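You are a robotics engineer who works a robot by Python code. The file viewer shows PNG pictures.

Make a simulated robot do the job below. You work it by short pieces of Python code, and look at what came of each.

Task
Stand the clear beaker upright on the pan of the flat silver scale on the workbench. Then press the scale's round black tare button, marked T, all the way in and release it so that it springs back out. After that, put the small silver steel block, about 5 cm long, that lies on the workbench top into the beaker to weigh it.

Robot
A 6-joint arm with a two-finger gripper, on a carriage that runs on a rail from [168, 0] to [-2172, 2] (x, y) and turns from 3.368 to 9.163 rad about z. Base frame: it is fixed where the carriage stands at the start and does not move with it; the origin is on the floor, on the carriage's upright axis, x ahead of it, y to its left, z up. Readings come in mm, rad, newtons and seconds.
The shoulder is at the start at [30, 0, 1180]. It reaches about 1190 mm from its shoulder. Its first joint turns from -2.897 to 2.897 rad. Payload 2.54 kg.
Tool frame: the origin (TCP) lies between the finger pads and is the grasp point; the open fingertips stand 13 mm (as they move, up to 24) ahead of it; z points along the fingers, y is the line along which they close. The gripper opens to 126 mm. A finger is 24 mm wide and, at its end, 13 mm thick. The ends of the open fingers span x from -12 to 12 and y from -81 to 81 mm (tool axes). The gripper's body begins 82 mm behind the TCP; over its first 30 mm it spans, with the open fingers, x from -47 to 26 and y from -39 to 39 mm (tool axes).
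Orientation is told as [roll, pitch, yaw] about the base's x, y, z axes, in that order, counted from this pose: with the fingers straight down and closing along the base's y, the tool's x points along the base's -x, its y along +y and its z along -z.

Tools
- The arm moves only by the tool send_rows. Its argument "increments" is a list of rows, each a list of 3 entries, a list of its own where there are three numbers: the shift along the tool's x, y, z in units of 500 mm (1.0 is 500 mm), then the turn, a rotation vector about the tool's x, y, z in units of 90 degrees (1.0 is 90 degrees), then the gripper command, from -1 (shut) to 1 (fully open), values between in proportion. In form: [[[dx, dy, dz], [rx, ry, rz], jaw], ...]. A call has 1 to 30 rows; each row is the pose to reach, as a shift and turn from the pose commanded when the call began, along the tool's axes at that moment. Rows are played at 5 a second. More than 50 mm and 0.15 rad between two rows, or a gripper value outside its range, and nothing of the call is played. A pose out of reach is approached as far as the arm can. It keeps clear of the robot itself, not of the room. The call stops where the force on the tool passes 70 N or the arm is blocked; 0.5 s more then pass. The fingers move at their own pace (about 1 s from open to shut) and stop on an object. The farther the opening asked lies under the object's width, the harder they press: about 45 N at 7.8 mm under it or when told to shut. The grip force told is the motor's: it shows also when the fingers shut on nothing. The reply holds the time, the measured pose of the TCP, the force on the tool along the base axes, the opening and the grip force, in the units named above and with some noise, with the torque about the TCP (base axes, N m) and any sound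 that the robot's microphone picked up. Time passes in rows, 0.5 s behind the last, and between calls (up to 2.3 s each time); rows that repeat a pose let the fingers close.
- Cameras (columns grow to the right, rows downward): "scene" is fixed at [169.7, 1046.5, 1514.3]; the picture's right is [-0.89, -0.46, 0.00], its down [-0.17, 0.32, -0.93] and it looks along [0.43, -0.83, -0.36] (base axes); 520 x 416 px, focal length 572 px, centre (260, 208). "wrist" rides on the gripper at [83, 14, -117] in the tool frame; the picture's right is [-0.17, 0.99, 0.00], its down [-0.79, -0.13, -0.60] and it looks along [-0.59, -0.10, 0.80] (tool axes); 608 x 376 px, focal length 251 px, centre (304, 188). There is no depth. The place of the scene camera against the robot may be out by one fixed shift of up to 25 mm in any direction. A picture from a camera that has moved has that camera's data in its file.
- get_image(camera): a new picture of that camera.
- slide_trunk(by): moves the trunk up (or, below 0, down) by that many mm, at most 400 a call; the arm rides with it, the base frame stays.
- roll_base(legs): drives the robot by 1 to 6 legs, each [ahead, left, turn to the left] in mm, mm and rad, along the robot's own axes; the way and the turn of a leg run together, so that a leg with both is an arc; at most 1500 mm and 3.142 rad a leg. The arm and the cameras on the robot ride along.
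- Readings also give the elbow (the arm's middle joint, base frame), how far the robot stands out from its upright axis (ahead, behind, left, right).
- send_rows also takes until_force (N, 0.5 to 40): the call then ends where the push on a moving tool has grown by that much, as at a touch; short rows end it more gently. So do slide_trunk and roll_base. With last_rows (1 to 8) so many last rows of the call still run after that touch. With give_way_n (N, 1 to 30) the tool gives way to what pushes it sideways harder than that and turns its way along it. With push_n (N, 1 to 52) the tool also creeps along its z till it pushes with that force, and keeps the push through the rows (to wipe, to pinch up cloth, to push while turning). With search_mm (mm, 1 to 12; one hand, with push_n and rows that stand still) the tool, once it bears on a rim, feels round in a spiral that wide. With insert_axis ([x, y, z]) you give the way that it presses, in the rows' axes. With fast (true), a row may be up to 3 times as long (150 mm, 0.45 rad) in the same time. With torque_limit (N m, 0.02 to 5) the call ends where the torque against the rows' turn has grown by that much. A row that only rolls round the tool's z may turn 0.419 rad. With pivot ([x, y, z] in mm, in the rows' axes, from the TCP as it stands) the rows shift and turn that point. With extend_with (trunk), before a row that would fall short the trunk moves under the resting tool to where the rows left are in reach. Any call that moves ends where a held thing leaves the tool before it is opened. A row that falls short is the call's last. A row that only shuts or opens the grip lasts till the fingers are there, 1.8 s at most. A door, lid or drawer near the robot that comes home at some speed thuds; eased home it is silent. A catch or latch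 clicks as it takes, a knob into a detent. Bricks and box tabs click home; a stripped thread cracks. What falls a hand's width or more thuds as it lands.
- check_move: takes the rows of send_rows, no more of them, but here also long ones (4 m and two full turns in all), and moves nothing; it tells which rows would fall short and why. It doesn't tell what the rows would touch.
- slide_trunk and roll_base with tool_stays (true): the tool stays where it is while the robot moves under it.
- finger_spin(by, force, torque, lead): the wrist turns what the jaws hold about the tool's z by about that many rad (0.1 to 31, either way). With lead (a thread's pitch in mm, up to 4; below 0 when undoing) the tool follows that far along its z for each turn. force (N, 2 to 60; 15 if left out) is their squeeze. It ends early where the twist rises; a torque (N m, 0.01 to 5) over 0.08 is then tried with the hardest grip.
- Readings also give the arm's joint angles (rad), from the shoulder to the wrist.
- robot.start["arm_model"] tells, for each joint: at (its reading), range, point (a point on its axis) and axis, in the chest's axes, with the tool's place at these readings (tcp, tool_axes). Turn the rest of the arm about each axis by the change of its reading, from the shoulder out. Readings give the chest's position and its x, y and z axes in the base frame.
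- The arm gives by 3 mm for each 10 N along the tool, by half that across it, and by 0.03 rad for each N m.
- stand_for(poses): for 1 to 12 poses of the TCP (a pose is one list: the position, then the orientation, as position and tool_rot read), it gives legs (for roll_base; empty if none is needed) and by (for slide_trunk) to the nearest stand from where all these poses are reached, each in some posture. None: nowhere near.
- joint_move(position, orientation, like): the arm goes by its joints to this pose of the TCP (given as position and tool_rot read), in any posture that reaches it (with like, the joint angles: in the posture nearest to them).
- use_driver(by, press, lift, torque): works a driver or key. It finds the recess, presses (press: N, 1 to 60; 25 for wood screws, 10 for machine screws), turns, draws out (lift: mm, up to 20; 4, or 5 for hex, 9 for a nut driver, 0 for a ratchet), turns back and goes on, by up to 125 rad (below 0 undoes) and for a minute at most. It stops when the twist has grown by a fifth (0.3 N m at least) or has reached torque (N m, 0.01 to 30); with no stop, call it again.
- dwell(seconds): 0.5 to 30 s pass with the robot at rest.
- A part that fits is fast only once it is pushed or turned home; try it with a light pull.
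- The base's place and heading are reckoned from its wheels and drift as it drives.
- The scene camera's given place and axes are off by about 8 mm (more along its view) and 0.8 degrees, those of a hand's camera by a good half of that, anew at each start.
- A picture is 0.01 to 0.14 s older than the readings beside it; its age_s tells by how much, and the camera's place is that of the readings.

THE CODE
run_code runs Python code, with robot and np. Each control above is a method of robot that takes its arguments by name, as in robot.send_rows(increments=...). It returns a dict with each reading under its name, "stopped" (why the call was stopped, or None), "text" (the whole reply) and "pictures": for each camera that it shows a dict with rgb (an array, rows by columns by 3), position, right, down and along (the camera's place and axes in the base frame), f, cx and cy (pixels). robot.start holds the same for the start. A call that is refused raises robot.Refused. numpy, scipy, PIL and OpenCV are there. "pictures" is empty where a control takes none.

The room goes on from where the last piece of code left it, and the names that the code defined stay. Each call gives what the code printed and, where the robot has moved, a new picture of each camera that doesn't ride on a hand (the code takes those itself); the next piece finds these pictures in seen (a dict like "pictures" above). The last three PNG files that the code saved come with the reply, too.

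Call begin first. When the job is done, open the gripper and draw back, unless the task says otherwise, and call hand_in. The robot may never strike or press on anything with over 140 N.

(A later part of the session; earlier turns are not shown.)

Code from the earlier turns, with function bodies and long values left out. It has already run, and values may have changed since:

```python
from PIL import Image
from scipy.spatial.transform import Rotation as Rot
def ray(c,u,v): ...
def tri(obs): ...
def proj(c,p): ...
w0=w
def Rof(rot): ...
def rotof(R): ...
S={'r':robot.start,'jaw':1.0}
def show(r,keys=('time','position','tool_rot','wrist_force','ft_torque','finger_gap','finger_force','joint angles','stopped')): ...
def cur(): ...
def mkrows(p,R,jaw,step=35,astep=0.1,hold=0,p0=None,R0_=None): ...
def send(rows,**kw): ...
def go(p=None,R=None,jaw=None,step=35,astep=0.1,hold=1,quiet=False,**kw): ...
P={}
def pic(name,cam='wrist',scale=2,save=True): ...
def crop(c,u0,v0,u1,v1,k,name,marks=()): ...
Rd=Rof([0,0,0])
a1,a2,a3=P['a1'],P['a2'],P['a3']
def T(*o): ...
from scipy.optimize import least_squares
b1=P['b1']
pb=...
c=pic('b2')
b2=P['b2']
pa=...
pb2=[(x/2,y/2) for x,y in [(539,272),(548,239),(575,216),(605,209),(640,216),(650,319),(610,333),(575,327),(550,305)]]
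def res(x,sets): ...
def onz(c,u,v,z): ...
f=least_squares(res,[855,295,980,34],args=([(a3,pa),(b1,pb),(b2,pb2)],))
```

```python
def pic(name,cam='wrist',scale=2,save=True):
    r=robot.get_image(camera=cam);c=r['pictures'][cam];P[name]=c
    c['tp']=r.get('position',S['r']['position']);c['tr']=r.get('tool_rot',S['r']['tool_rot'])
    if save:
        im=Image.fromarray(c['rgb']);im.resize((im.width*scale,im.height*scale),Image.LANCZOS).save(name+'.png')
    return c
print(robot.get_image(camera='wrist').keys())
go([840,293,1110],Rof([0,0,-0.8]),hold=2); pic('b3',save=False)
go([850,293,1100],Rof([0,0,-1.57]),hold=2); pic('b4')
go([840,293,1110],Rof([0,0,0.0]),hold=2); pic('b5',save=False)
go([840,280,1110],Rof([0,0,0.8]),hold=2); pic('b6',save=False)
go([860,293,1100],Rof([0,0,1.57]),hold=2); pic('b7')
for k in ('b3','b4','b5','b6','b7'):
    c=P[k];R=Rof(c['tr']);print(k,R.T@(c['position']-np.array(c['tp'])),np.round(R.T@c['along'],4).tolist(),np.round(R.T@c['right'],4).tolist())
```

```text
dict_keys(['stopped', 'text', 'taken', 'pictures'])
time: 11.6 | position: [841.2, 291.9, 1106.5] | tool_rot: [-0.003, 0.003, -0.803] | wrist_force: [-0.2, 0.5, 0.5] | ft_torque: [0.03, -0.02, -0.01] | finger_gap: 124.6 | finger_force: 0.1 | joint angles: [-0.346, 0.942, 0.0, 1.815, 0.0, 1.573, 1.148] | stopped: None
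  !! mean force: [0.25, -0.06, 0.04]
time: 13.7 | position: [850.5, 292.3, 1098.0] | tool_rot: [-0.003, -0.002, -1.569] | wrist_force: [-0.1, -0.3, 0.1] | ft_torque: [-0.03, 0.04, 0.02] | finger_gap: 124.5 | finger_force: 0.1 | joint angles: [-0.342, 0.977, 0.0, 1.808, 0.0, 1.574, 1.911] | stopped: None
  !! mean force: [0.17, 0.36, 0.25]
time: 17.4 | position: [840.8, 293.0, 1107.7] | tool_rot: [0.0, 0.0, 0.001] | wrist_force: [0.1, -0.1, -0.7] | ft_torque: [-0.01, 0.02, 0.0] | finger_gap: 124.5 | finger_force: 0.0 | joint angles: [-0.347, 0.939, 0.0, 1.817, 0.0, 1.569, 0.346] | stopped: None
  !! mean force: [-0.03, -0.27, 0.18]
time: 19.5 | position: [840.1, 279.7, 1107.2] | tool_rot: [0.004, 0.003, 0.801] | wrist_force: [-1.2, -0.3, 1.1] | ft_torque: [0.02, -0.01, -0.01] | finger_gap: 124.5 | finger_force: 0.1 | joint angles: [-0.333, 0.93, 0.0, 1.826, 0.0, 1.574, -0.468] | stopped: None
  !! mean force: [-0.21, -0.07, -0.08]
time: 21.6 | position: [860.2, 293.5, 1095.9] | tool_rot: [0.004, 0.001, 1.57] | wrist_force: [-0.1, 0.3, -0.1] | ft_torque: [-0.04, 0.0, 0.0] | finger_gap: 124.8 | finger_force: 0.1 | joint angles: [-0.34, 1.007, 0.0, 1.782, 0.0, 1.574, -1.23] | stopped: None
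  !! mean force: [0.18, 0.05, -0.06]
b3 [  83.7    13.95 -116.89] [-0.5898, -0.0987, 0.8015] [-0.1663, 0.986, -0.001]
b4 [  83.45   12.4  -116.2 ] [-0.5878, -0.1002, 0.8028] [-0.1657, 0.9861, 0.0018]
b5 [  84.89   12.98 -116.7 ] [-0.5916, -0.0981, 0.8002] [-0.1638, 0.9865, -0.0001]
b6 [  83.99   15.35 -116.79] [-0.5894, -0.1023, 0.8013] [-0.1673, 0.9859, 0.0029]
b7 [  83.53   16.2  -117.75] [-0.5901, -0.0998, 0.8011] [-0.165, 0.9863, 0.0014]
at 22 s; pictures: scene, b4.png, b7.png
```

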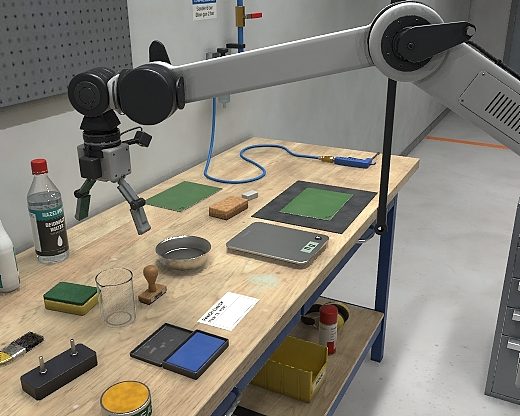

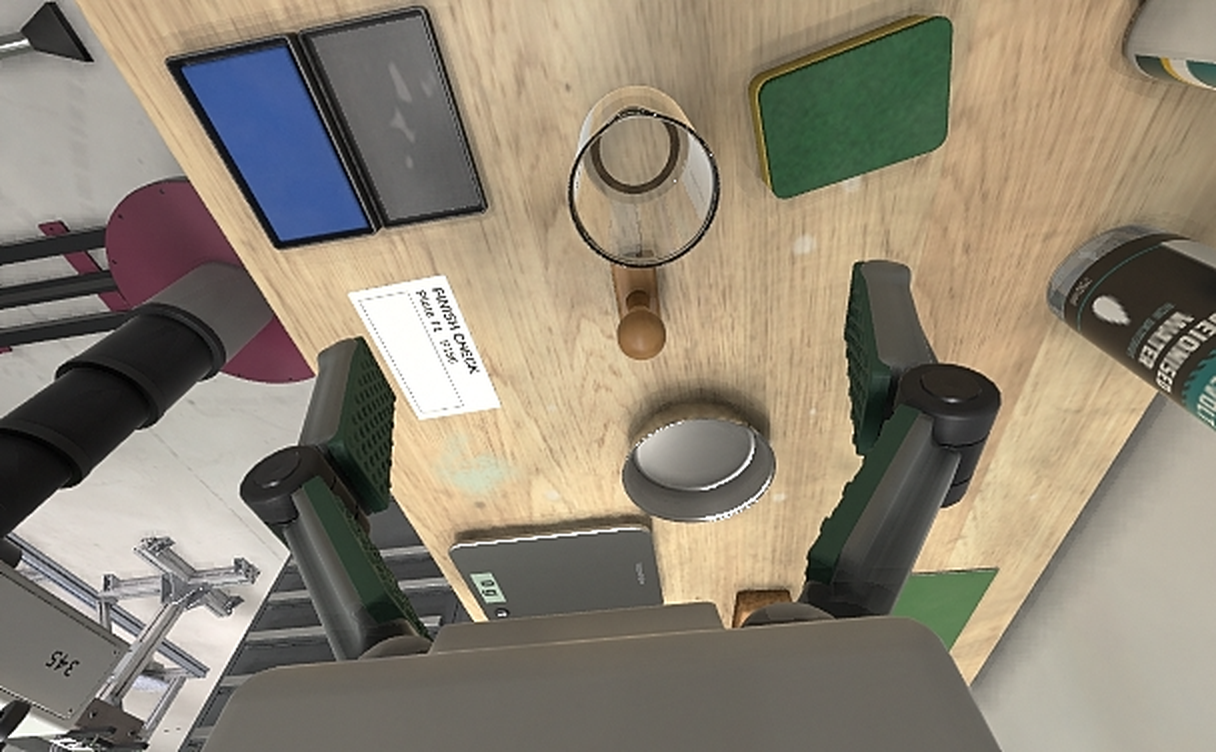

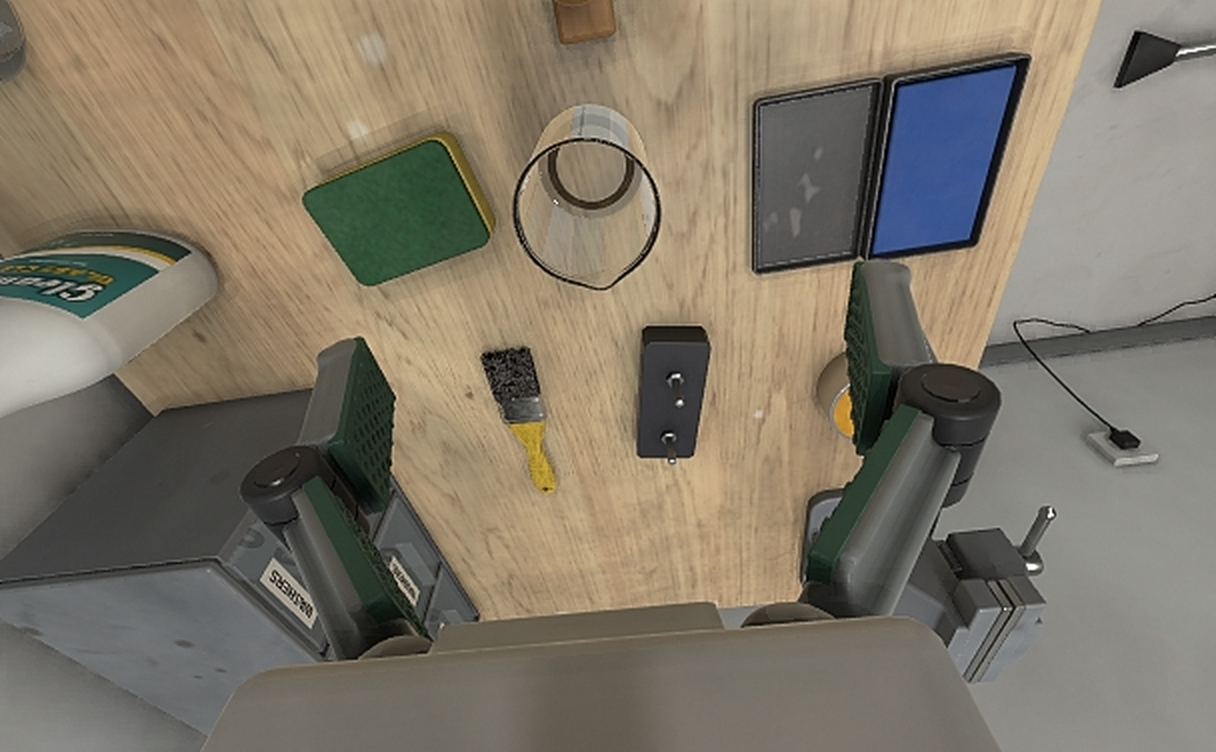

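```python
import cv2
P['w0']=w0
mask=np.full((376,608),255,np.uint8)
for poly in ([(156,170),(186,164),(203,200),(200,258),(222,312),(360,298),(400,295),(400,270),(420,225),(418,165),(426,126),(460,128),(475,178),(505,188),(502,222),(485,255),(470,308),(505,376),(95,376),(115,335),(162,322),(135,270),(115,250),(120,228),(145,218)],):
    cv2.fillPoly(mask,[np.array(poly,np.int32)],0)
def ortho(c,z,x0=560,x1=1150,y0=-650,y1=600,res=1.0):
    xs=np.arange(x0,x1,res);ys=np.arange(y0,y1,res);X,Y=np.meshgrid(xs,ys,indexing='ij')
    Q=np.stack([X,Y,np.full_like(X,z)],-1)-c['position'];d=Q@c['along']
    U=(c['cx']+c['f']*(Q@c['right'])/d).astype(np.float32);V=(c['cy']+c['f']*(Q@c['down'])/d).astype(np.float32)
    im=cv2.remap(c['rgb'],U-0.5,V-0.5,cv2.INTER_CUBIC)
    m=cv2.remap(mask,U-0.5,V-0.5,cv2.INTER_NEAREST) if c['rgb'].shape[1]==608 else np.full(X.shape,255,np.uint8)
    m[d<10]=0
    return im,m
names=['a1','a2','a3','b1','b2','b3','b4','b5','b6','b7']
O={k:ortho(P[k],884) for k in names}
def hp(im):
    g=cv2.cvtColor(im,cv2.COLOR_RGB2GRAY).astype(np.float32)
    return cv2.GaussianBlur(g,(0,0),1.2)-cv2.GaussianBlur(g,(0,0),8)
def woodmask(im,m):
    h=cv2.cvtColor(cv2.GaussianBlur(im,(0,0),1),cv2.COLOR_RGB2HSV)
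    ok=((h[...,2]>125)&(h[...,1]<115)&(h[...,1]>25)&(m>0)).astype(np.uint8)
    return cv2.erode(ok,np.ones((61,61),np.uint8))
G={k:hp(O[k][0]) for k in names};WM={k:woodmask(*O[k]) for k in names}
M=[]
for i,a in enumerate(names):
  for b in names[i+1:]:
    for ix in range(45,545,30):
      for iy in range(45,1200,30):
        if WM[a][ix,iy] and WM[b][ix,iy]:
            t=G[a][ix-25:ix+26,iy-25:iy+26];s_=G[b][ix-40:ix+41,iy-40:iy+41]
            cc=cv2.matchTemplate(s_,t,cv2.TM_CCOEFF_NORMED);_,mx,_,(jx,jy)=cv2.minMaxLoc(cc)
            if mx>0.75 and 0<jx<30 and 0<jy<30:
                dy=jx-15+0.5*(cc[jy,jx-1]-cc[jy,jx+1])/(cc[jy,jx-1]-2*mx+cc[jy,jx+1]);dx=jy-15+0.5*(cc[jy-1,jx]-cc[jy+1,jx])/(cc[jy-1,jx]-2*mx+cc[jy+1,jx])
                pa_=np.array([560+ix,-650+iy,884.]);pb_=pa_+[dx,dy,0]
                M.append((a,proj(P[a],pa_),b,proj(P[b],pb_)))
print(len(M))
from collections import Counter
print(Counter([m[0] for m in M]+[m[2] for m in M]))
def corr(c,x):
    A=np.stack([c['right'],c['down'],c['along']],1);B=A@Rot.from_rotvec(x[3:6]).as_matrix()
    d=dict(c);d.update(position=c['position']+A@x[:3],right=B[:,0],down=B[:,1],along=B[:,2]);return d
def onzv(c,uv,z):
    d=c['along']+np.outer((uv[:,0]-c['cx'])/c['f'],c['right'])+np.outer((uv[:,1]-c['cy'])/c['f'],c['down'])
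    return c['position']+d*((z-c['position'][2])/d[:,2])[:,None]
pairs={}
for a,ua,b,ub in M: pairs.setdefault((a,b),[]).append(np.r_[ua,ub])
pairs={k:np.array(v) for k,v in pairs.items()}
def resb(x):
    C={k:corr(corr(P[k],x[:6]),x[7+6*i:13+6*i]) for i,k in enumerate(names)}
    out=[((onzv(C[a],v[:,:2],x[6])-onzv(C[b],v[:,2:],x[6]))[:,:2]).ravel()/1.0 for (a,b),v in pairs.items()]
    out.append(x[:6]/np.array([4,4,4,.008,.008,.008]));out.append((x[7:].reshape(-1,6)/np.array([.6,.6,.6,.002,.002,.002])).ravel())
    return np.concatenate(out)
x0=np.zeros(7+6*len(names));x0[6]=884
print(np.median(np.abs(resb(x0))))
fb=least_squares(resb,x0,loss='soft_l1',x_scale=np.r_[[1,1,1,.002,.002,.002],1,[1,1,1,.002,.002,.002]*len(names)])
print(fb.x[:3],fb.x[3:6]*1000,fb.x[6],np.median(np.abs(fb.fun)))
print(fb.x[7:].reshape(-1,6)*[1,1,1,1000,1000,1000])
cov=np.linalg.inv(fb.jac.T@fb.jac);print(np.sqrt(np.diag(cov))[:7]*[1,1,1,1000,1000,1000,1])
```

```text
1217
Counter({'a2': 377, 'b1': 326, 'a3': 317, 'b3': 315, 'b5': 283, 'b2': 280, 'a1': 183, 'b4': 176, 'b6': 151, 'b7': 26})
2.553325852701846
[0.48 3.69 2.16] [-4.56  3.21  1.74] 883.8821374429872 0.08702777646101229
[[-0.37 -0.25  0.28  0.59 -1.03  0.27]
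 [ 0.16 -0.21  0.39 -0.62 -1.21  0.17]
 [ 0.25  0.34  1.19 -0.46  0.17 -0.2 ]
 [-0.01  0.21 -1.5   1.22 -1.07 -2.9 ]
 [ 0.16  0.75 -0.72  0.09  1.35  0.17]
 [-1.28 -0.2  -0.66 -0.86  0.68 -0.24]
 [ 0.32  0.56  0.32 -1.07  1.56  0.33]
 [ 0.81 -0.57 -0.17 -0.51 -0.29  1.09]
 [-0.12 -0.1   0.03  0.39  1.49  0.  ]
 [-0.35 -0.18  0.27  1.07 -1.16  0.3 ]]
[0.48 3.17 4.21 0.83 1.2  1.32 5.28]
at 22 s; pictures: none, as the robot has not moved
```

```python
XC=fb.x[:6].copy()
C={k:corr(corr(P[k],XC),fb.x[7+6*i:13+6*i]) for i,k in enumerate(names)}
pb4=[(x/2,y/2) for x,y in [(570,195),(580,152),(590,246),(640,267),(690,251),(718,190),(708,147)]]
pb7=[(x/2,y/2) for x,y in [(515,210),(528,168),(585,138),(640,158),(660,212),(650,250),(530,255)]]
f=least_squares(res,[855,295,980,34],args=([(C['a3'],pa),(C['b1'],pb),(C['b2'],pb2),(C['b4'],pb4),(C['b7'],pb7)],));print(f.x,np.abs(f.fun).max())
BK=f.x.copy()
print(onz(C['b2'],302,107,886),onz(C['b4'],635/2,148/2,886),onz(C['b7'],591/2,166/2,886))
print('btn',T((C['a1'],626,241),(C['a2'],305,220)))
# camera in tool frame
ct=dict(position=np.array([83.5,14,-117.]),along=np.array([-0.5901,-0.0995,0.8011]),right=np.array([-0.1655,0.9862,0.0008]),f=250.6,cx=304.,cy=188.)
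ct['down']=np.cross(ct['along'],ct['right']);ct=corr(ct,XC);print(ct)
def onx(u,v,x=12):
    o,d=ray(ct,u/2,v/2);return o+d*(x-o[0])/d[0]
for n,u,v in [('tipin',866,263),('tipout',908,266),('knuckle',945,381),('knout',995,385),('Ltipin',357,338),('Ltipout',319,354),('Lkn',278,469),('Lknout',243,485)]: print(n,onx(u,v),onx(u,v,15))
```

```text
[867.29 294.78 977.99  34.79] 1.379488751452243
[866.38 293.54 886.  ] [867.66 295.8  886.  ] [867.42 294.26 886.  ]
btn (array([ 639.2, -196.2,  901.7]), [0.0, 0.0])
{'position': array([  79.23,   13.78, -117.48]), 'along': array([-0.59, -0.1 ,  0.8 ]), 'right': array([-0.16,  0.99, -0.  ]), 'f': 250.6, 'cx': 304.0, 'cy': 188.0, 'down': array([-0.79, -0.13, -0.6 ])}
tipin [12.   72.85  7.51] [15.   70.22  1.93]
tipout [12.   81.33  2.56] [15.   78.31 -2.79]
knuckle [ 12.    67.04 -42.94] [ 15.    64.67 -46.27]
knout [ 12.    74.29 -45.71] [ 15.    71.59 -48.91]
Ltipin [ 12.   -72.62   8.29] [ 15.   -68.77   2.68]
Ltipout [ 12.   -81.71   2.13] [ 15.   -77.45  -3.21]
Lkn [ 12.  -68.3 -44.2] [ 15.   -64.63 -47.47]
Lknout [ 12.   -74.18 -47.72] [ 15.   -70.26 -50.84]
at 22 s; pictures: none, as the robot has not moved
```

```python
def J(g): return float(np.clip(g/63-1,-1,1))
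ims=[];sc=[]
for g in (126,70,25,12,0):
    r=go(jaw=J(g),hold=6,quiet=True);print(g,r['finger_gap'],r['finger_force'],r['position'])
    c=pic(f'g{g}',save=False);s_=pic(f'sg{g}',cam='scene',save=False)
    sc.append(np.array(Image.fromarray(s_['rgb']).crop((55,140,165,250)).resize((440,440),Image.BICUBIC)))
    if g<126: ims.append(np.array(Image.fromarray(c['rgb']).crop((154,110,474,330)).resize((800,550),Image.BICUBIC)))
Image.fromarray(np.vstack([np.hstack(ims[:2]),np.hstack(ims[2:])])).save('gw.png')
Image.fromarray(np.hstack(sc[:4])).save('gs.png')
```

```text
126 124.8 0.0 [860.1, 293.5, 1096.0]
70 68.9 0.2 [860.1, 293.5, 1096.0]
25 23.6 0.0 [860.1, 293.5, 1096.0]
12 10.7 0.1 [860.1, 293.5, 1096.0]
0 0.0 33.0 [860.1, 293.5, 1096.0]
at 31 s; pictures: scene, gw.png, gs.png
```

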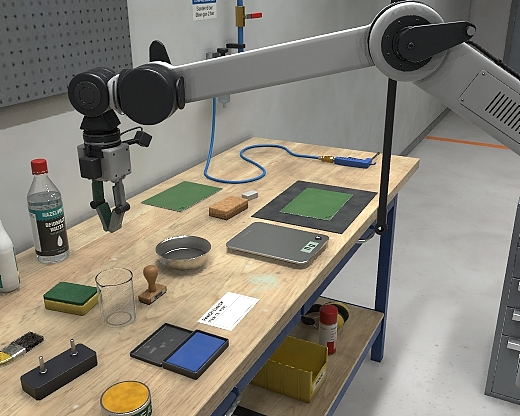

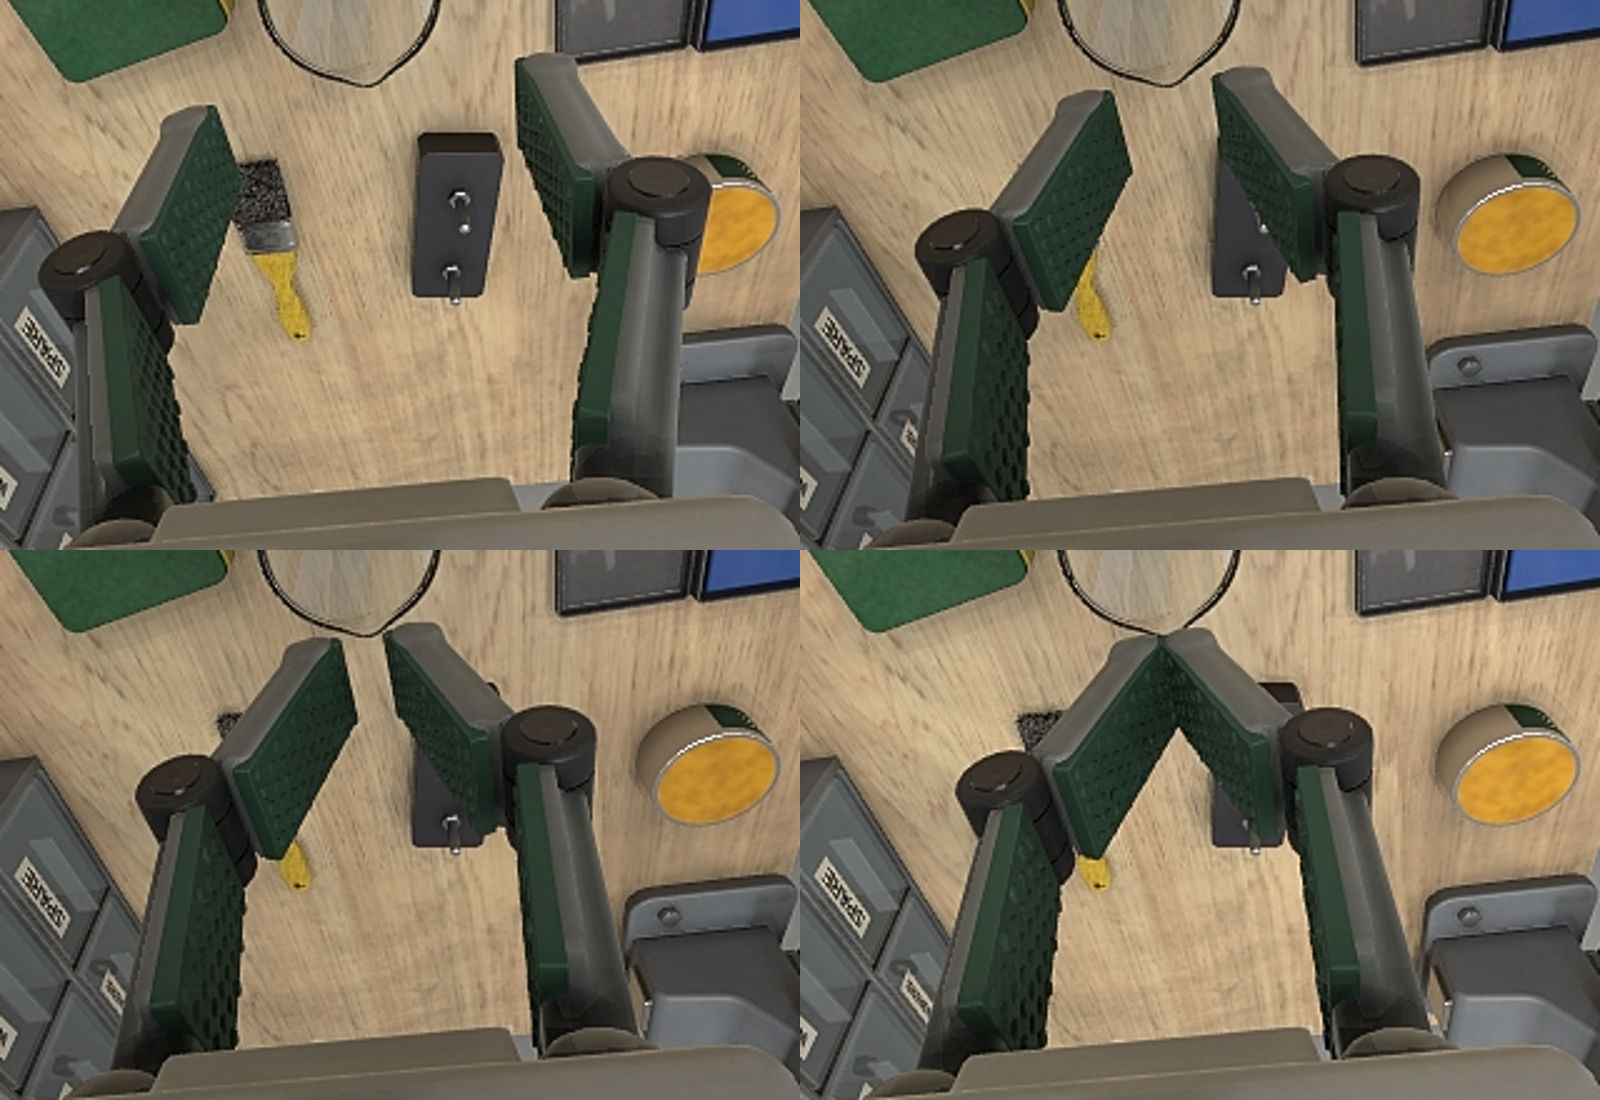

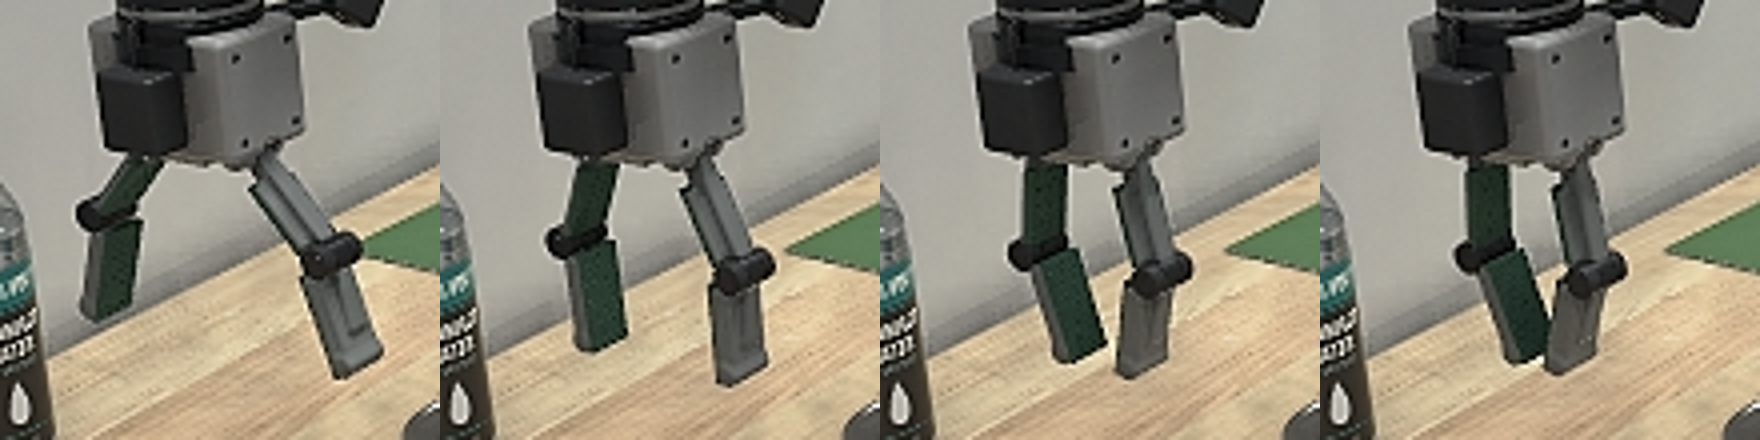

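```python
def gx(x,y,q,xx=12):
    u=154+(x-800*(q%2))/2.5;v=110+(y-550*(q//2))/2.5
    return onx(u*2,v*2,xx)
for q,pts in {0:[('tipin',517,60),('tipout',573,56),('padback',578,180),('kn',657,178),('knout',708,185),('Ltip',215,106),('Ltipout',163,122),('Lpadback',157,236),('Lkn',78,254),('Lknout',40,270)],
 1:[('tipin',1213,76),('tipout',1268,70),('padback',1297,183),('kn',1371,176),('knout',1418,182),('Ltip',1111,91),('Ltipout',1060,102),('Lpadback',1030,225),('Lkn',955,233),('Lknout',917,248)],
 2:[('tipin',385,634),('tipout',440,627),('padback',478,736),('kn',547,727),('knout',595,735),('Ltip',339,640),('Ltipout',290,650),('Lpadback',250,772),('Lkn',176,780),('Lknout',137,794)],
 3:[('tipin',1162,636),('tipout',1211,632),('padback',1256,740),('kn',1325,730),('knout',1371,737),('Ltipout',1116,648),('Lpadback',1070,770),('Lkn',996,776),('Lknout',957,790)]}.items():
    print(q)
    for n,x,y in pts: print('  ',n,gx(x,y,q,12 if 'kn' not in n else 14))
```

```text
0
   tipin [12.   36.38 17.49]
   tipout [12.   48.6  15.22]
   padback [ 12.    37.92 -30.68]
   kn [ 14.    49.12 -35.48]
   knout [ 14.    55.63 -38.88]
   Ltip [ 12.   -36.6   17.61]
   Ltipout [ 12.   -48.71  13.39]
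   Lpadback [ 12.   -37.52 -30.63]
   Lkn [ 14.   -50.01 -35.35]
   Lknout [ 14.   -55.81 -38.38]
1
   tipin [12.   12.03 17.45]
   tipout [12.   24.86 16.22]
   padback [ 12.    24.52 -28.46]
   kn [ 14.    36.39 -31.92]
   knout [ 14.    43.08 -35.18]
   Ltip [ 12.   -12.65  17.77]
   Ltipout [ 12.   -25.05  16.09]
   Lpadback [ 12.   -23.77 -30.26]
   Lkn [ 14.   -36.64 -32.28]
   Lknout [ 14.   -42.82 -35.11]
2
   tipin [12.    5.31 15.55]
   tipout [12.   18.21 14.85]
   padback [ 12.    21.17 -28.59]
   kn [ 14.    32.56 -31.31]
   knout [ 14.    39.43 -35.17]
   Ltip [12.   -5.71 16.06]
   Ltipout [ 12.   -17.51  14.77]
   Lpadback [ 12.   -20.05 -30.17]
   Lkn [ 14.   -32.73 -32.22]
   Lknout [ 14.   -39.24 -34.73]
3
   tipin [12.   -0.18 16.31]
   tipout [12.   11.42 14.56]
   padback [ 12.    17.27 -28.89]
   kn [ 14.    28.88 -31.32]
   knout [ 14.    35.66 -34.87]
   Ltipout [ 12.   -11.12  13.78]
   Lpadback [ 12.   -16.31 -30.36]
   Lkn [ 14.   -29.12 -31.84]
   Lknout [ 14.   -35.66 -34.35]
at 31 s; pictures: none, as the robot has not moved
```

```python
def cp(name,**k):
    c=pic(name,**k);C[name]=corr(c,XC);return C[name]
print('scale corners', [onz(C['a1'],u/2,v/2,900) for u,v in [(588,218),(800,183),(790,402),(625,420)]])
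S['p']=np.array(S['r']['position'])
go(jaw=J(112),hold=5)
go([867.3,294.7,1015],Rof([0,0,1.57]),step=20,hold=3)
c=cp('d1')
th=np.linspace(0,2*np.pi,24)
crop(c,154,60,474,330,4,'d1c',[proj(c,[BK[0]+BK[3]*np.cos(t),BK[1]+BK[3]*np.sin(t),BK[2]]) for t in th])
```

```text
scale corners [array([ 615.94, -223.44,  900.  ]), array([616.31, -57.82, 900.  ]), array([838.95, -54.43, 900.  ]), array([ 835.01, -225.69,  900.  ])]
time: 33.4 | position: [860.1, 293.5, 1096.0] | tool_rot: [0.002, 0.001, 1.568] | wrist_force: [-0.5, -0.3, 0.8] | ft_torque: [-0.02, 0.03, 0.01] | finger_gap: 110.8 | finger_force: 0.0 | joint angles: [-0.34, 1.005, 0.0, 1.782, 0.0, 1.574, -1.229] | stopped: None
  !! mean force: [0.15, -0.05, -0.03]
time: 35.1 | position: [866.6, 292.6, 1015.4] | tool_rot: [0.002, 0.001, 1.568] | wrist_force: [0.1, -0.2, -0.2] | ft_torque: [-0.01, 0.02, -0.02] | finger_gap: 110.8 | finger_force: 0.2 | joint angles: [-0.337, 1.093, 0.0, 1.902, 0.0, 1.574, -1.232] | stopped: None
  !! mean force: [0.08, -0.58, -0.53]
at 35 s; pictures: scene, d1.png, d1c.png
```

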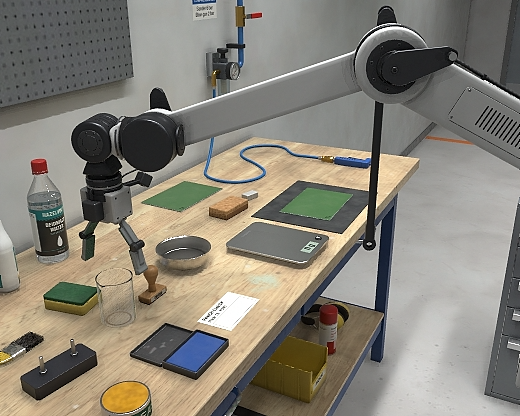

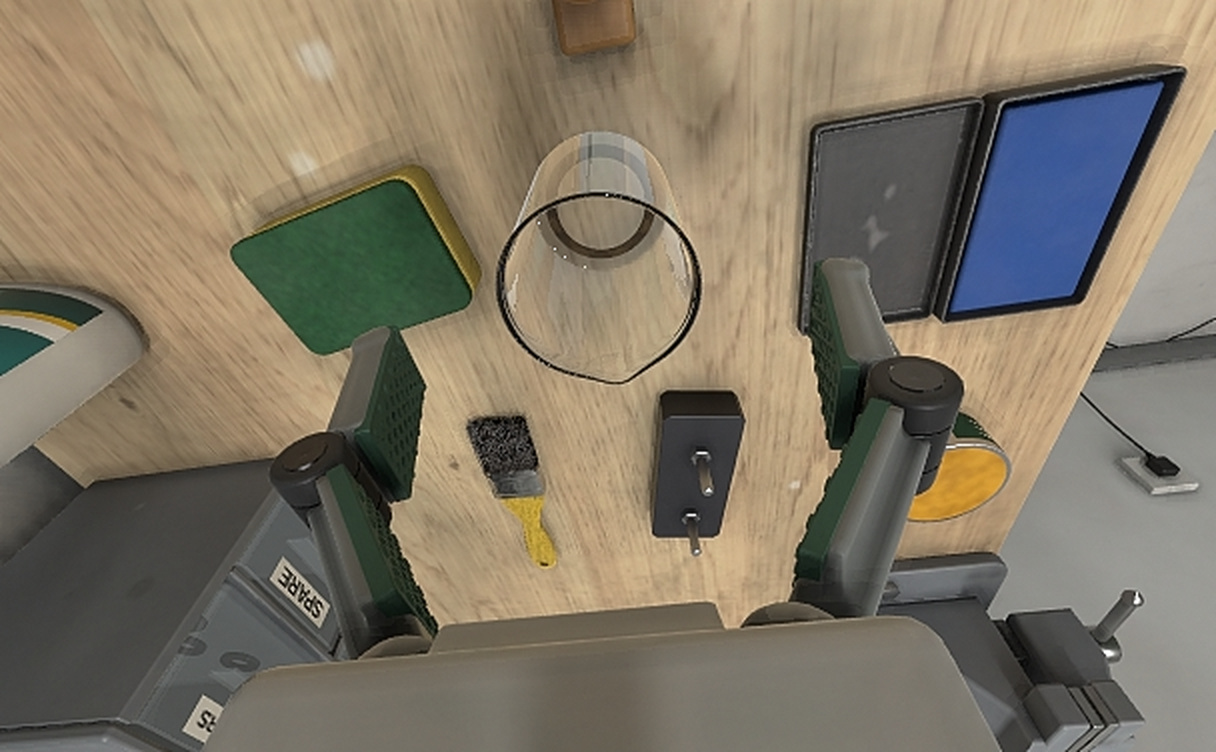

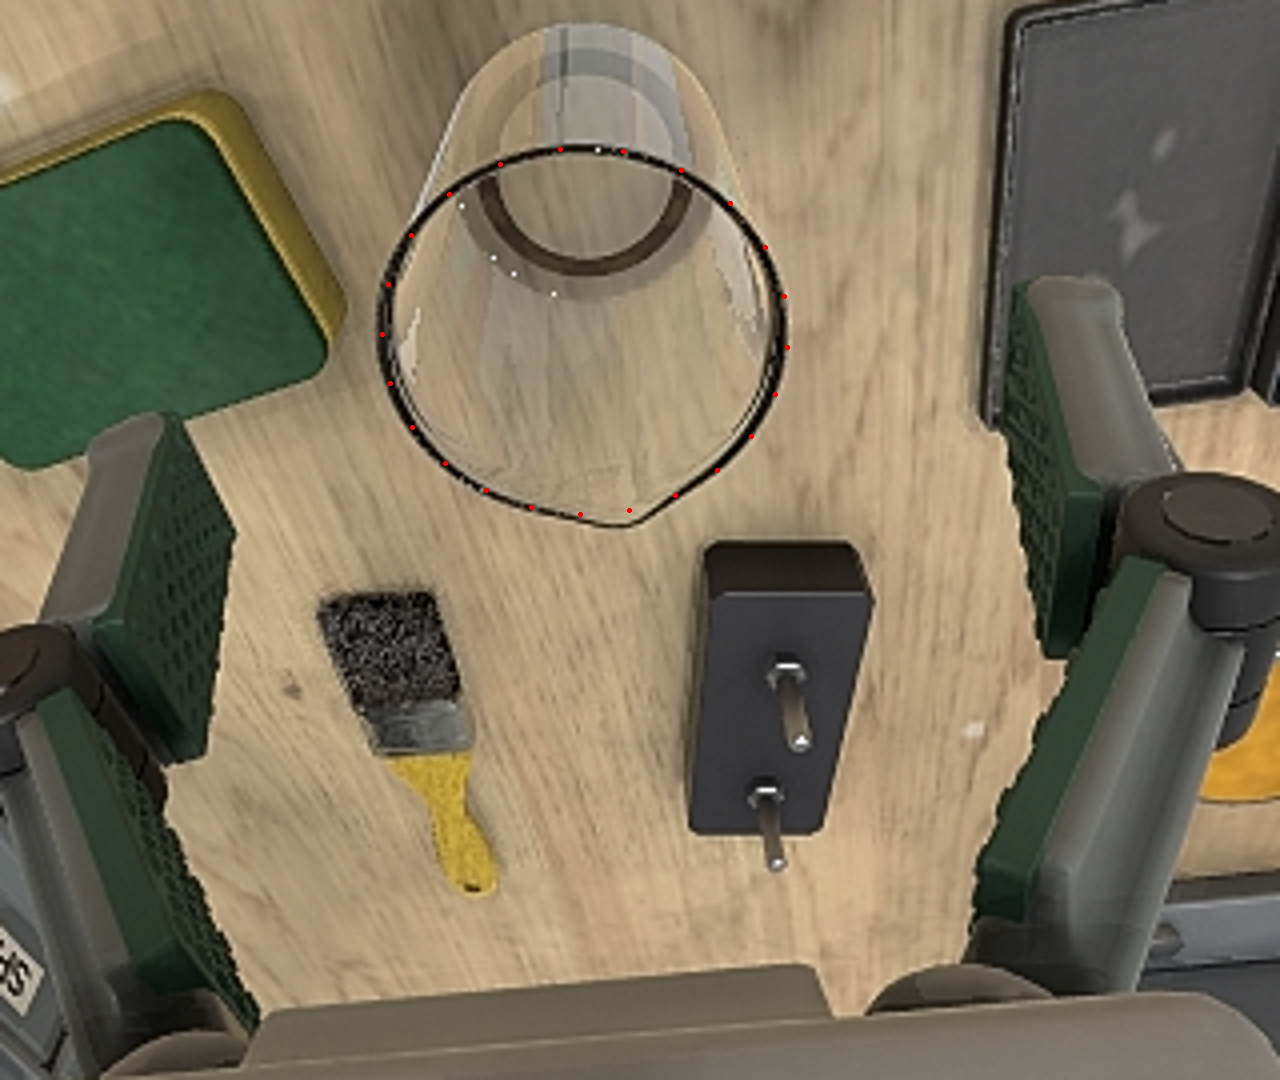

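```python
def sync(): S['p']=np.array(S['r']['position'],float)
def gof(p,R=None,tol=0.8,**k):
    sync();r=go(p,R,quiet=True,**k)
    for i in range(2):
        if r['stopped']: break
        if np.linalg.norm(np.array(r['position'])-p)<tol: break
        sync();r=go(p,R,quiet=True,hold=2)
    show(r);return r
gof(np.array([867.2,294.7,959]),step=10,hold=2,until_force=6)
if not S['r']['stopped']:
    for g in (85,76,72,69):
        r=go(jaw=J(g),hold=4,quiet=True);print(g,r['finger_gap'],r['finger_force'],r['wrist_force'])
c=cp('d2')
```

```text
time: 39.3 | position: [867.8, 295.1, 960.0] | tool_rot: [0.002, 0.001, 1.568] | wrist_force: [0.6, -0.2, 0.7] | ft_torque: [0.0, 0.0, 0.0] | finger_gap: 110.9 | finger_force: 0.1 | joint angles: [-0.339, 1.157, 0.0, 1.979, 0.0, 1.573, -1.23] | stopped: None
  !! mean force: [0.17, 0.63, 0.0]
85 84.0 0.5 [0.2, -0.1, 0.8]
76 74.9 1.5 [0.4, -0.1, 0.7]
72 70.8 0.0 [0.3, 0.1, -0.2]
69 67.9 2.4 [0.6, 0.4, -0.2]
at 45 s; pictures: scene, d2.png
```

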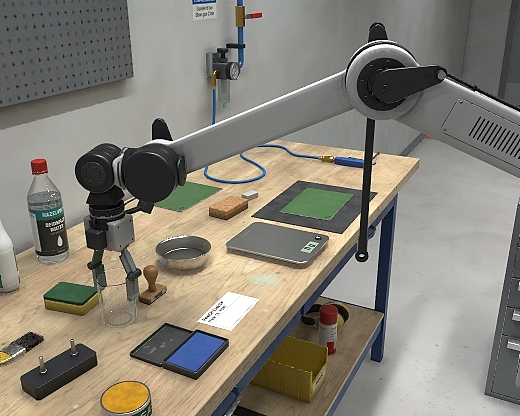

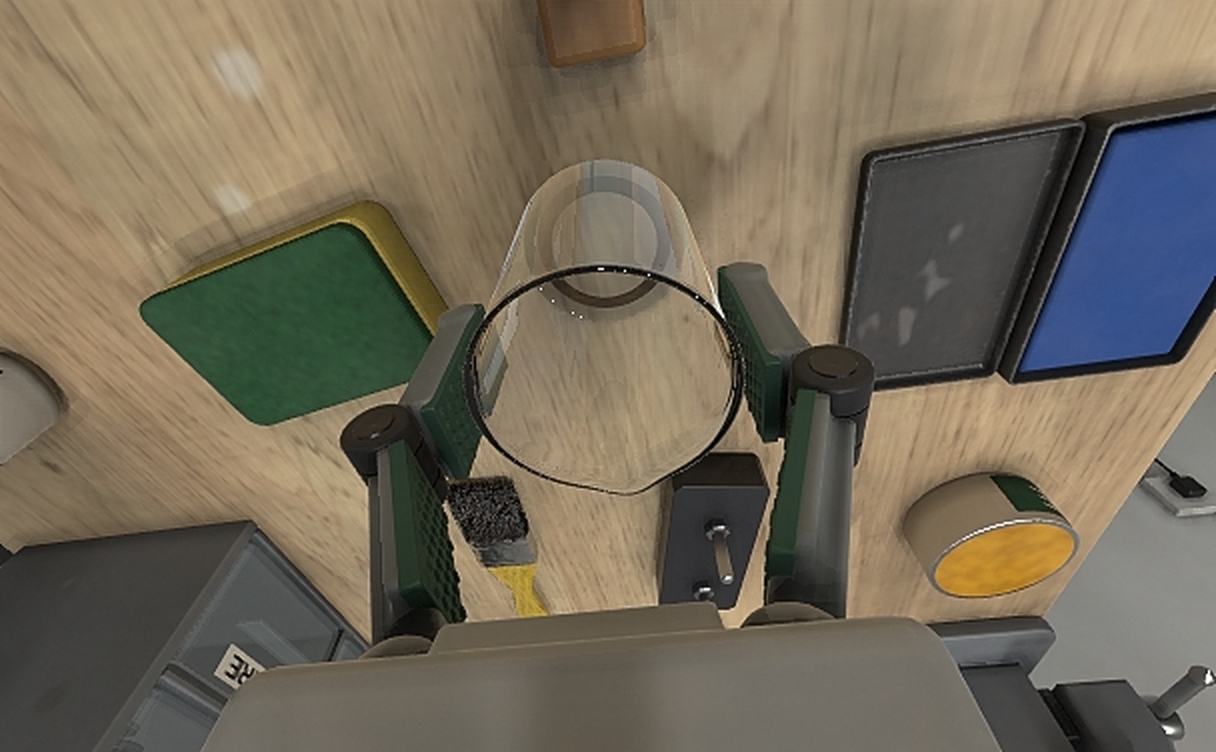

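```python
r=go(jaw=J(65.5),hold=5,quiet=True);print(r['finger_gap'],r['finger_force'],r['wrist_force'])
if r['finger_force']<10:
    r=go(jaw=J(62.3),hold=5,quiet=True);print(r['finger_gap'],r['finger_force'],r['wrist_force'])
print(r['text'])
```

```text
67.6 20.6 [0.6, -0.7, 0.0]
time: 46.6
position: [867.8, 295.0, 960.1]
tool_rot: [0.002, 0.001, 1.568]
wrist_force: [0.6, -0.7, 0.0]
mean force: [0.05, 0.01, 0.07]
ft_torque: [-0.01, 0.03, -0.01]
finger_gap: 67.6
finger_force: 20.6
joint angles: [-0.339, 1.157, 0.0, 1.979, 0.0, 1.574, -1.23]
elbow: [416.8, 136.7, 1359.8]
joints allow a turn about the tool's z of: [4.189, -1.745]
trunk travel left (down, up): [-400.0, 90.0]
robot x, y, heading: [-0.1, 1.9, -0.001]
stands out: [925.0, 2402.0, 343.0, 238.0]
chest position: [-0.4, -0.8, 1179.9]
chest axes: [[1.0, 0.0, 0.0], [0.0, 1.0, 0.0], [0.0, 0.0, 1.0]]
at 47 s; pictures: scene
```

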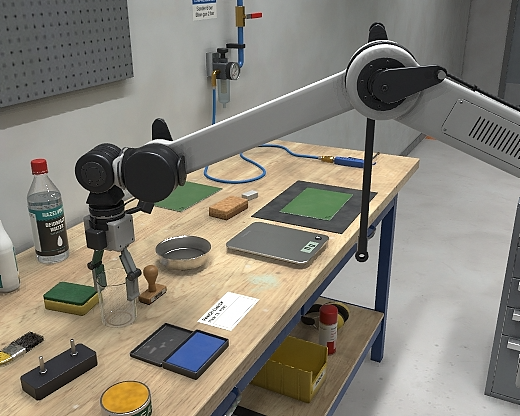

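```python
sync()
go([867.8,295,980],step=7,hold=2)
go([867.8,295,1085],step=20,hold=4)
c=cp('d3')
```

```text
time: 47.7 | position: [867.3, 296.0, 979.2] | tool_rot: [0.002, 0.001, 1.568] | wrist_force: [0.6, -0.6, 0.0] | ft_torque: [0.01, 0.02, 0.02] | finger_gap: 67.6 | finger_force: 20.6 | joint angles: [-0.339, 1.133, 0.0, 1.953, 0.0, 1.573, -1.229] | stopped: None
  !! mean force: [0.53, 0.17, -0.63]
time: 49.8 | position: [866.9, 294.6, 1085.6] | tool_rot: [0.002, 0.001, 1.568] | wrist_force: [0.3, -0.3, -1.4] | ft_torque: [0.02, 0.01, 0.0] | finger_gap: 67.6 | finger_force: 20.0 | joint angles: [-0.339, 1.037, 0.0, 1.782, 0.0, 1.573, -1.229] | stopped: None
  !! mean force: [-0.04, -0.15, -0.73]
at 50 s; pictures: scene, d3.png
```

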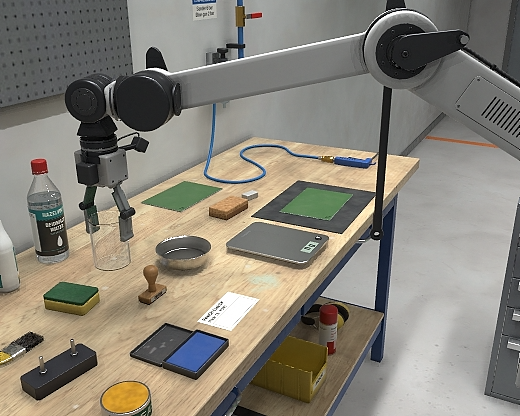

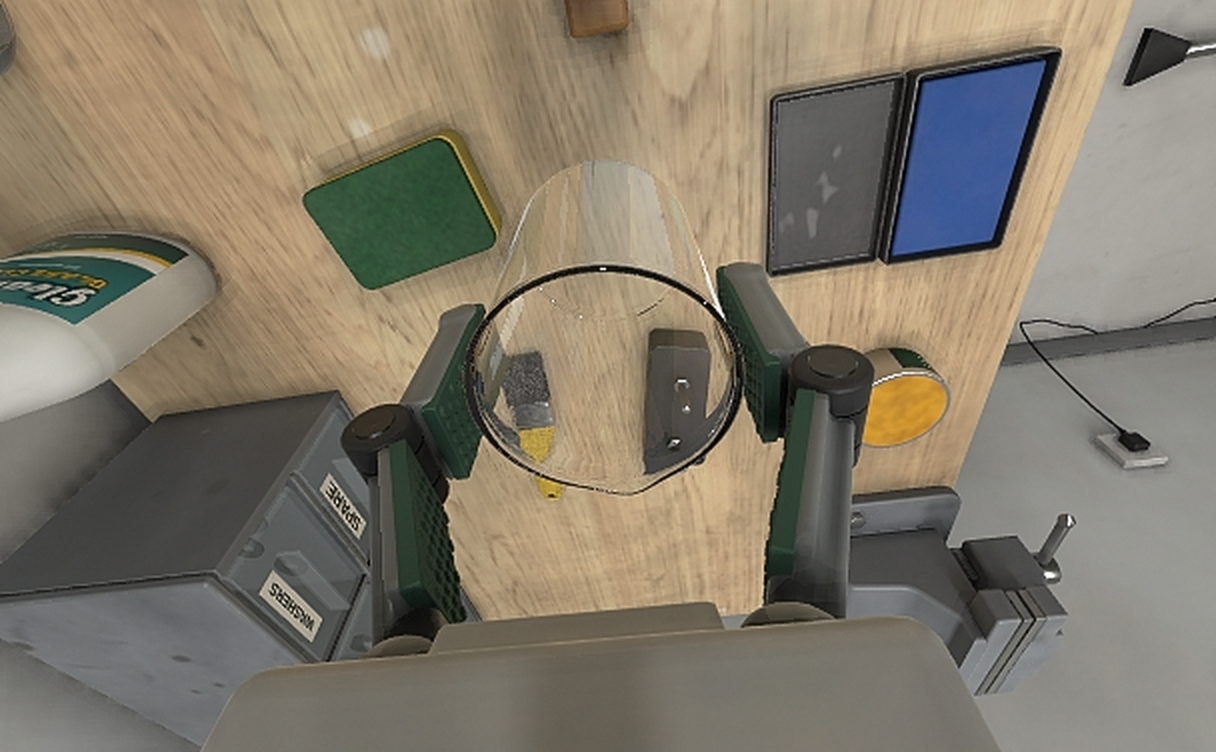

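```python
go([745,-139,1085],step=25,hold=2)
gof(np.array([745,-139,1003]),step=15,hold=2)
c=cp('e1')
```

```text
time: 54.1 | position: [743.6, -139.9, 1085.7] | tool_rot: [0.002, -0.001, 1.568] | wrist_force: [0.2, -0.5, -0.9] | ft_torque: [-0.04, -0.04, -0.01] | finger_gap: 67.6 | finger_force: 20.7 | joint angles: [0.194, 0.658, 0.0, 2.108, 0.0, 1.573, -1.763] | stopped: None
  !! mean force: [-0.35, -1.16, -1.04]
time: 57.2 | position: [744.1, -140.2, 1002.1] | tool_rot: [0.002, 0.001, 1.568] | wrist_force: [-0.7, -0.6, -1.0] | ft_torque: [-0.02, 0.0, 0.02] | finger_gap: 67.6 | finger_force: 20.1 | joint angles: [0.192, 0.768, 0.0, 2.264, -0.002, 1.573, -1.761] | stopped: None
  !! mean force: [-0.41, 0.34, -1.31]
at 57 s; pictures: scene, e1.png
```

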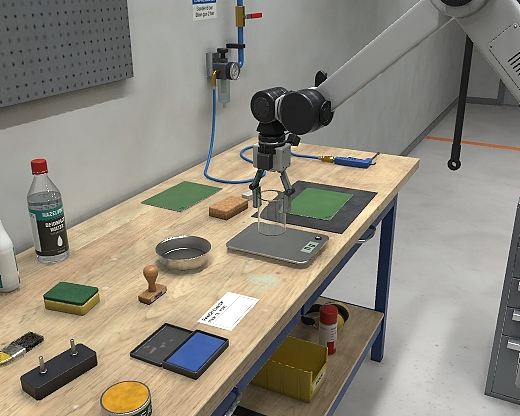

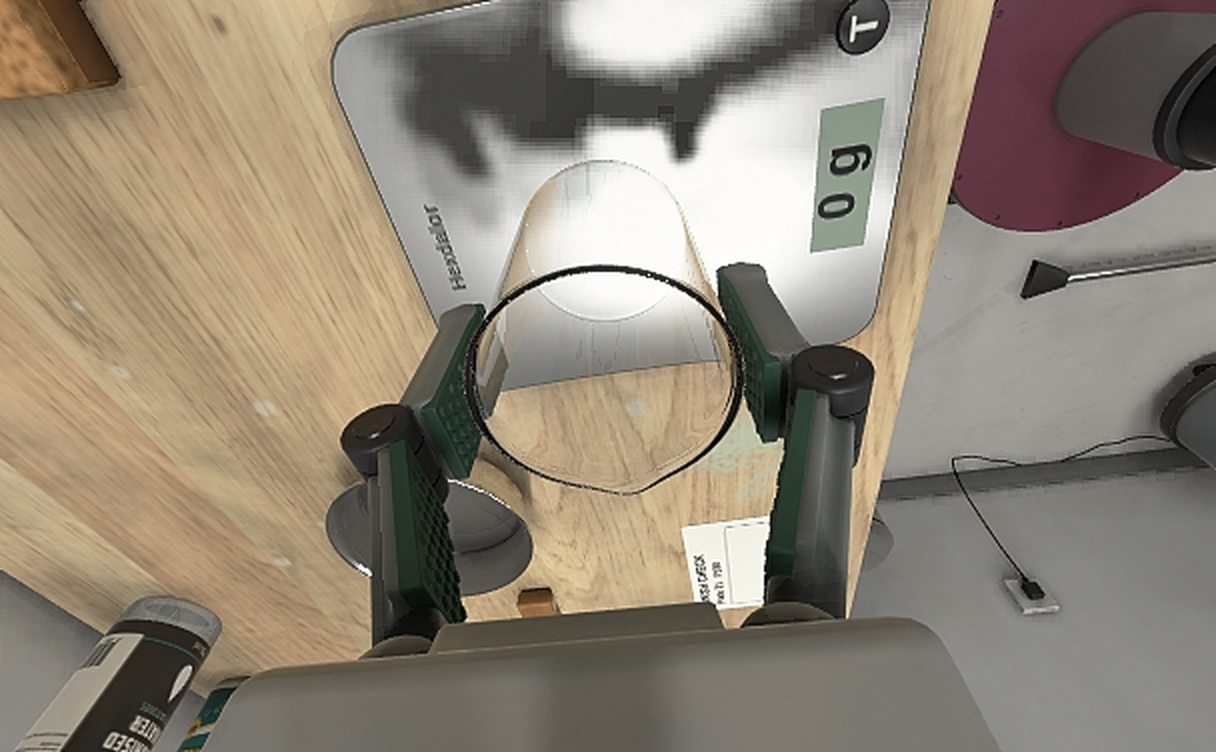

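```python
print('btn',T((C['a1'],626,241),(C['a2'],305,220),(C['e1'],862,26)))
sync()
p=S['p'].copy();p[2]=985
go(p,step=6,hold=2,until_force=4)
p[2]=968
r=go(p,step=1.0,hold=0,until_force=2.5)
r=robot.dwell(seconds=0.6);S['r']=r;show(r)
c=cp('e2')
```

```text
btn (array([ 639.8, -196.5,  900.5]), [0.2, 0.6, 0.5])
time: 58.5 | position: [742.9, -141.0, 984.8] | tool_rot: [0.002, 0.001, 1.568] | wrist_force: [0.7, -1.0, -2.0] | ft_torque: [0.04, -0.01, 0.03] | finger_gap: 67.6 | finger_force: 20.3 | joint angles: [0.194, 0.791, 0.0, 2.293, -0.002, 1.573, -1.763] | stopped: None
  !! mean force: [0.22, 0.02, -1.33]
STOP/short stopped in row 10: the force on the tool changed by as much as was asked; the commanded pose now lies on the row's line, as far along as the tool got [-1.2 -2.6  9.8]
time: 61.0
position: [742.9, -142.8, 977.8]
tool_rot: [0.002, 0.001, 1.568]
wrist_force: [-0.2, 0.4, 1.0]
ft_torque: [0.02, 0.0, -0.01]
finger_gap: 67.6
finger_force: 20.4
joint angles: [0.194, 0.803, 0.0, 2.306, -0.002, 1.573, -1.763]
elbow: [343.6, -61.2, 1490.2]
joints allow a turn about the tool's z of: [4.712, -1.222]
trunk travel left (down, up): [-400.0, 90.0]
robot x, y, heading: [-0.1, 1.9, -0.001]
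stands out: [801.0, 2402.0, 288.0, 250.0]
chest position: [-0.4, -0.8, 1179.9]
chest axes: [[1.0, 0.0, 0.0], [0.0, 1.0, 0.0], [0.0, 0.0, 1.0]]
stopped in row 10: the force on the tool changed by as much as was asked; the commanded pose now lies on the row's line, as far along as the tool got
time: 61.6 | position: [742.9, -142.8, 977.8] | tool_rot: [0.002, 0.001, 1.568] | wrist_force: [0.3, -0.4, 0.3] | ft_torque: [0.03, -0.01, 0.03] | finger_gap: 67.6 | finger_force: 20.5 | joint angles: [0.194, 0.803, 0.0, 2.306, -0.002, 1.573, -1.763] | stopped: None
  !! mean force: [-0.23, 0.0, 0.07]
at 62 s; pictures: scene, e2.png
```

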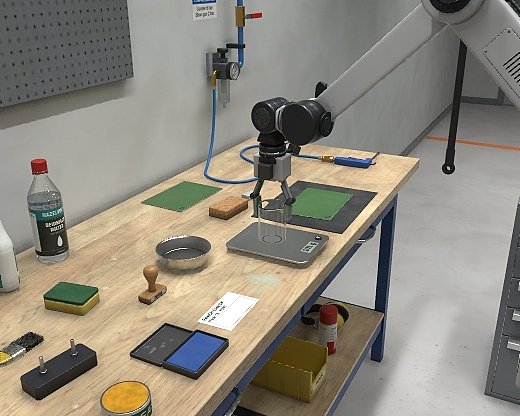

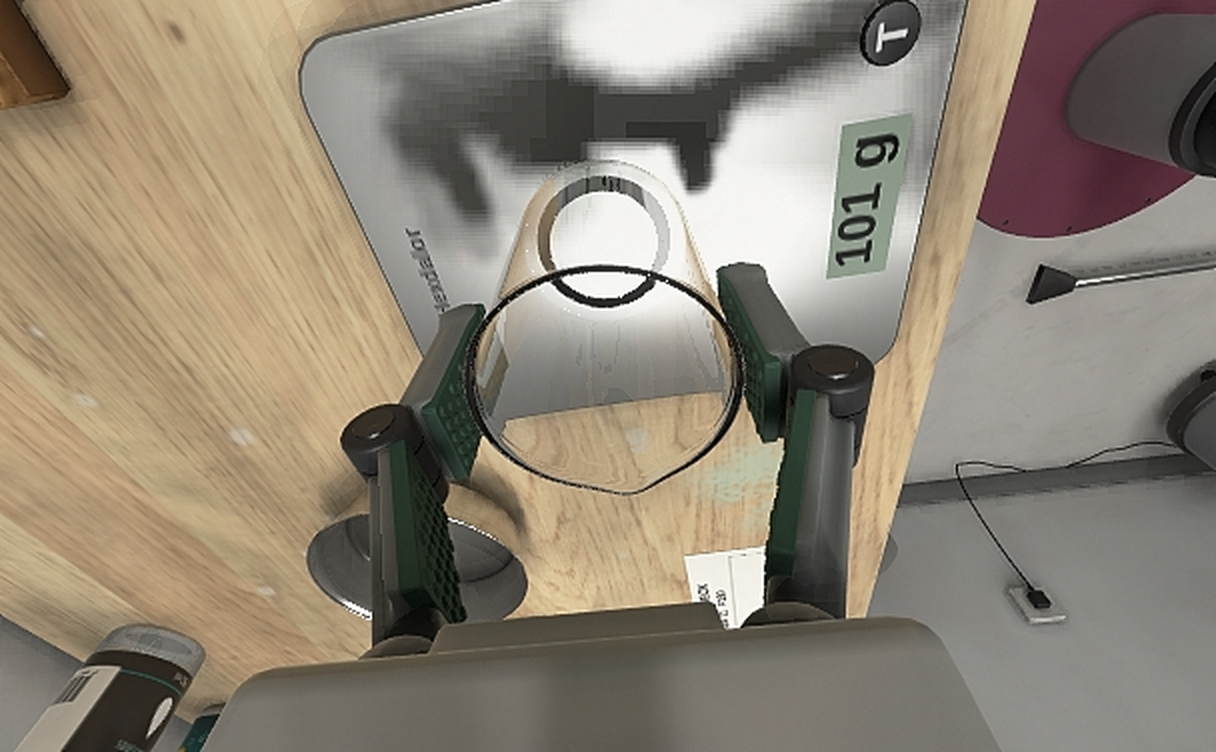

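```python
go(jaw=J(72),hold=3,quiet=True)
go(jaw=J(105),hold=4)
sync();p=S['p'].copy();p[2]=1075
go(p,step=15,hold=2)
c=cp('e3')
go([640,-190,1060],Rof([0,0,0]),hold=2)
c=cp('e4')
```

```text
time: 64.1 | position: [743.8, -140.9, 977.9] | tool_rot: [0.002, 0.001, 1.568] | wrist_force: [-0.1, 0.2, -0.4] | ft_torque: [0.03, -0.02, 0.02] | finger_gap: 103.9 | finger_force: 0.6 | joint angles: [0.194, 0.803, 0.0, 2.306, -0.002, 1.573, -1.763] | stopped: None
  !! mean force: [0.08, -0.18, 0.0]
time: 66.1 | position: [743.8, -140.2, 1076.2] | tool_rot: [0.002, 0.001, 1.568] | wrist_force: [-0.6, -0.1, 0.9] | ft_torque: [-0.01, 0.02, 0.01] | finger_gap: 103.7 | finger_force: 0.1 | joint angles: [0.194, 0.672, 0.0, 2.129, -0.002, 1.573, -1.763] | stopped: None
  !! mean force: [0.04, -0.15, 0.97]
time: 69.7 | position: [639.3, -189.7, 1059.7] | tool_rot: [-0.002, -0.002, 0.003] | wrist_force: [0.8, -0.1, -0.6] | ft_torque: [-0.01, 0.01, 0.0] | finger_gap: 103.7 | finger_force: 0.1 | joint angles: [0.302, 0.529, 0.0, 2.285, 0.0, 1.567, -0.304] | stopped: None
  !! mean force: [-0.34, 0.24, -0.36]
at 70 s; pictures: scene, e3.png, e4.png
```

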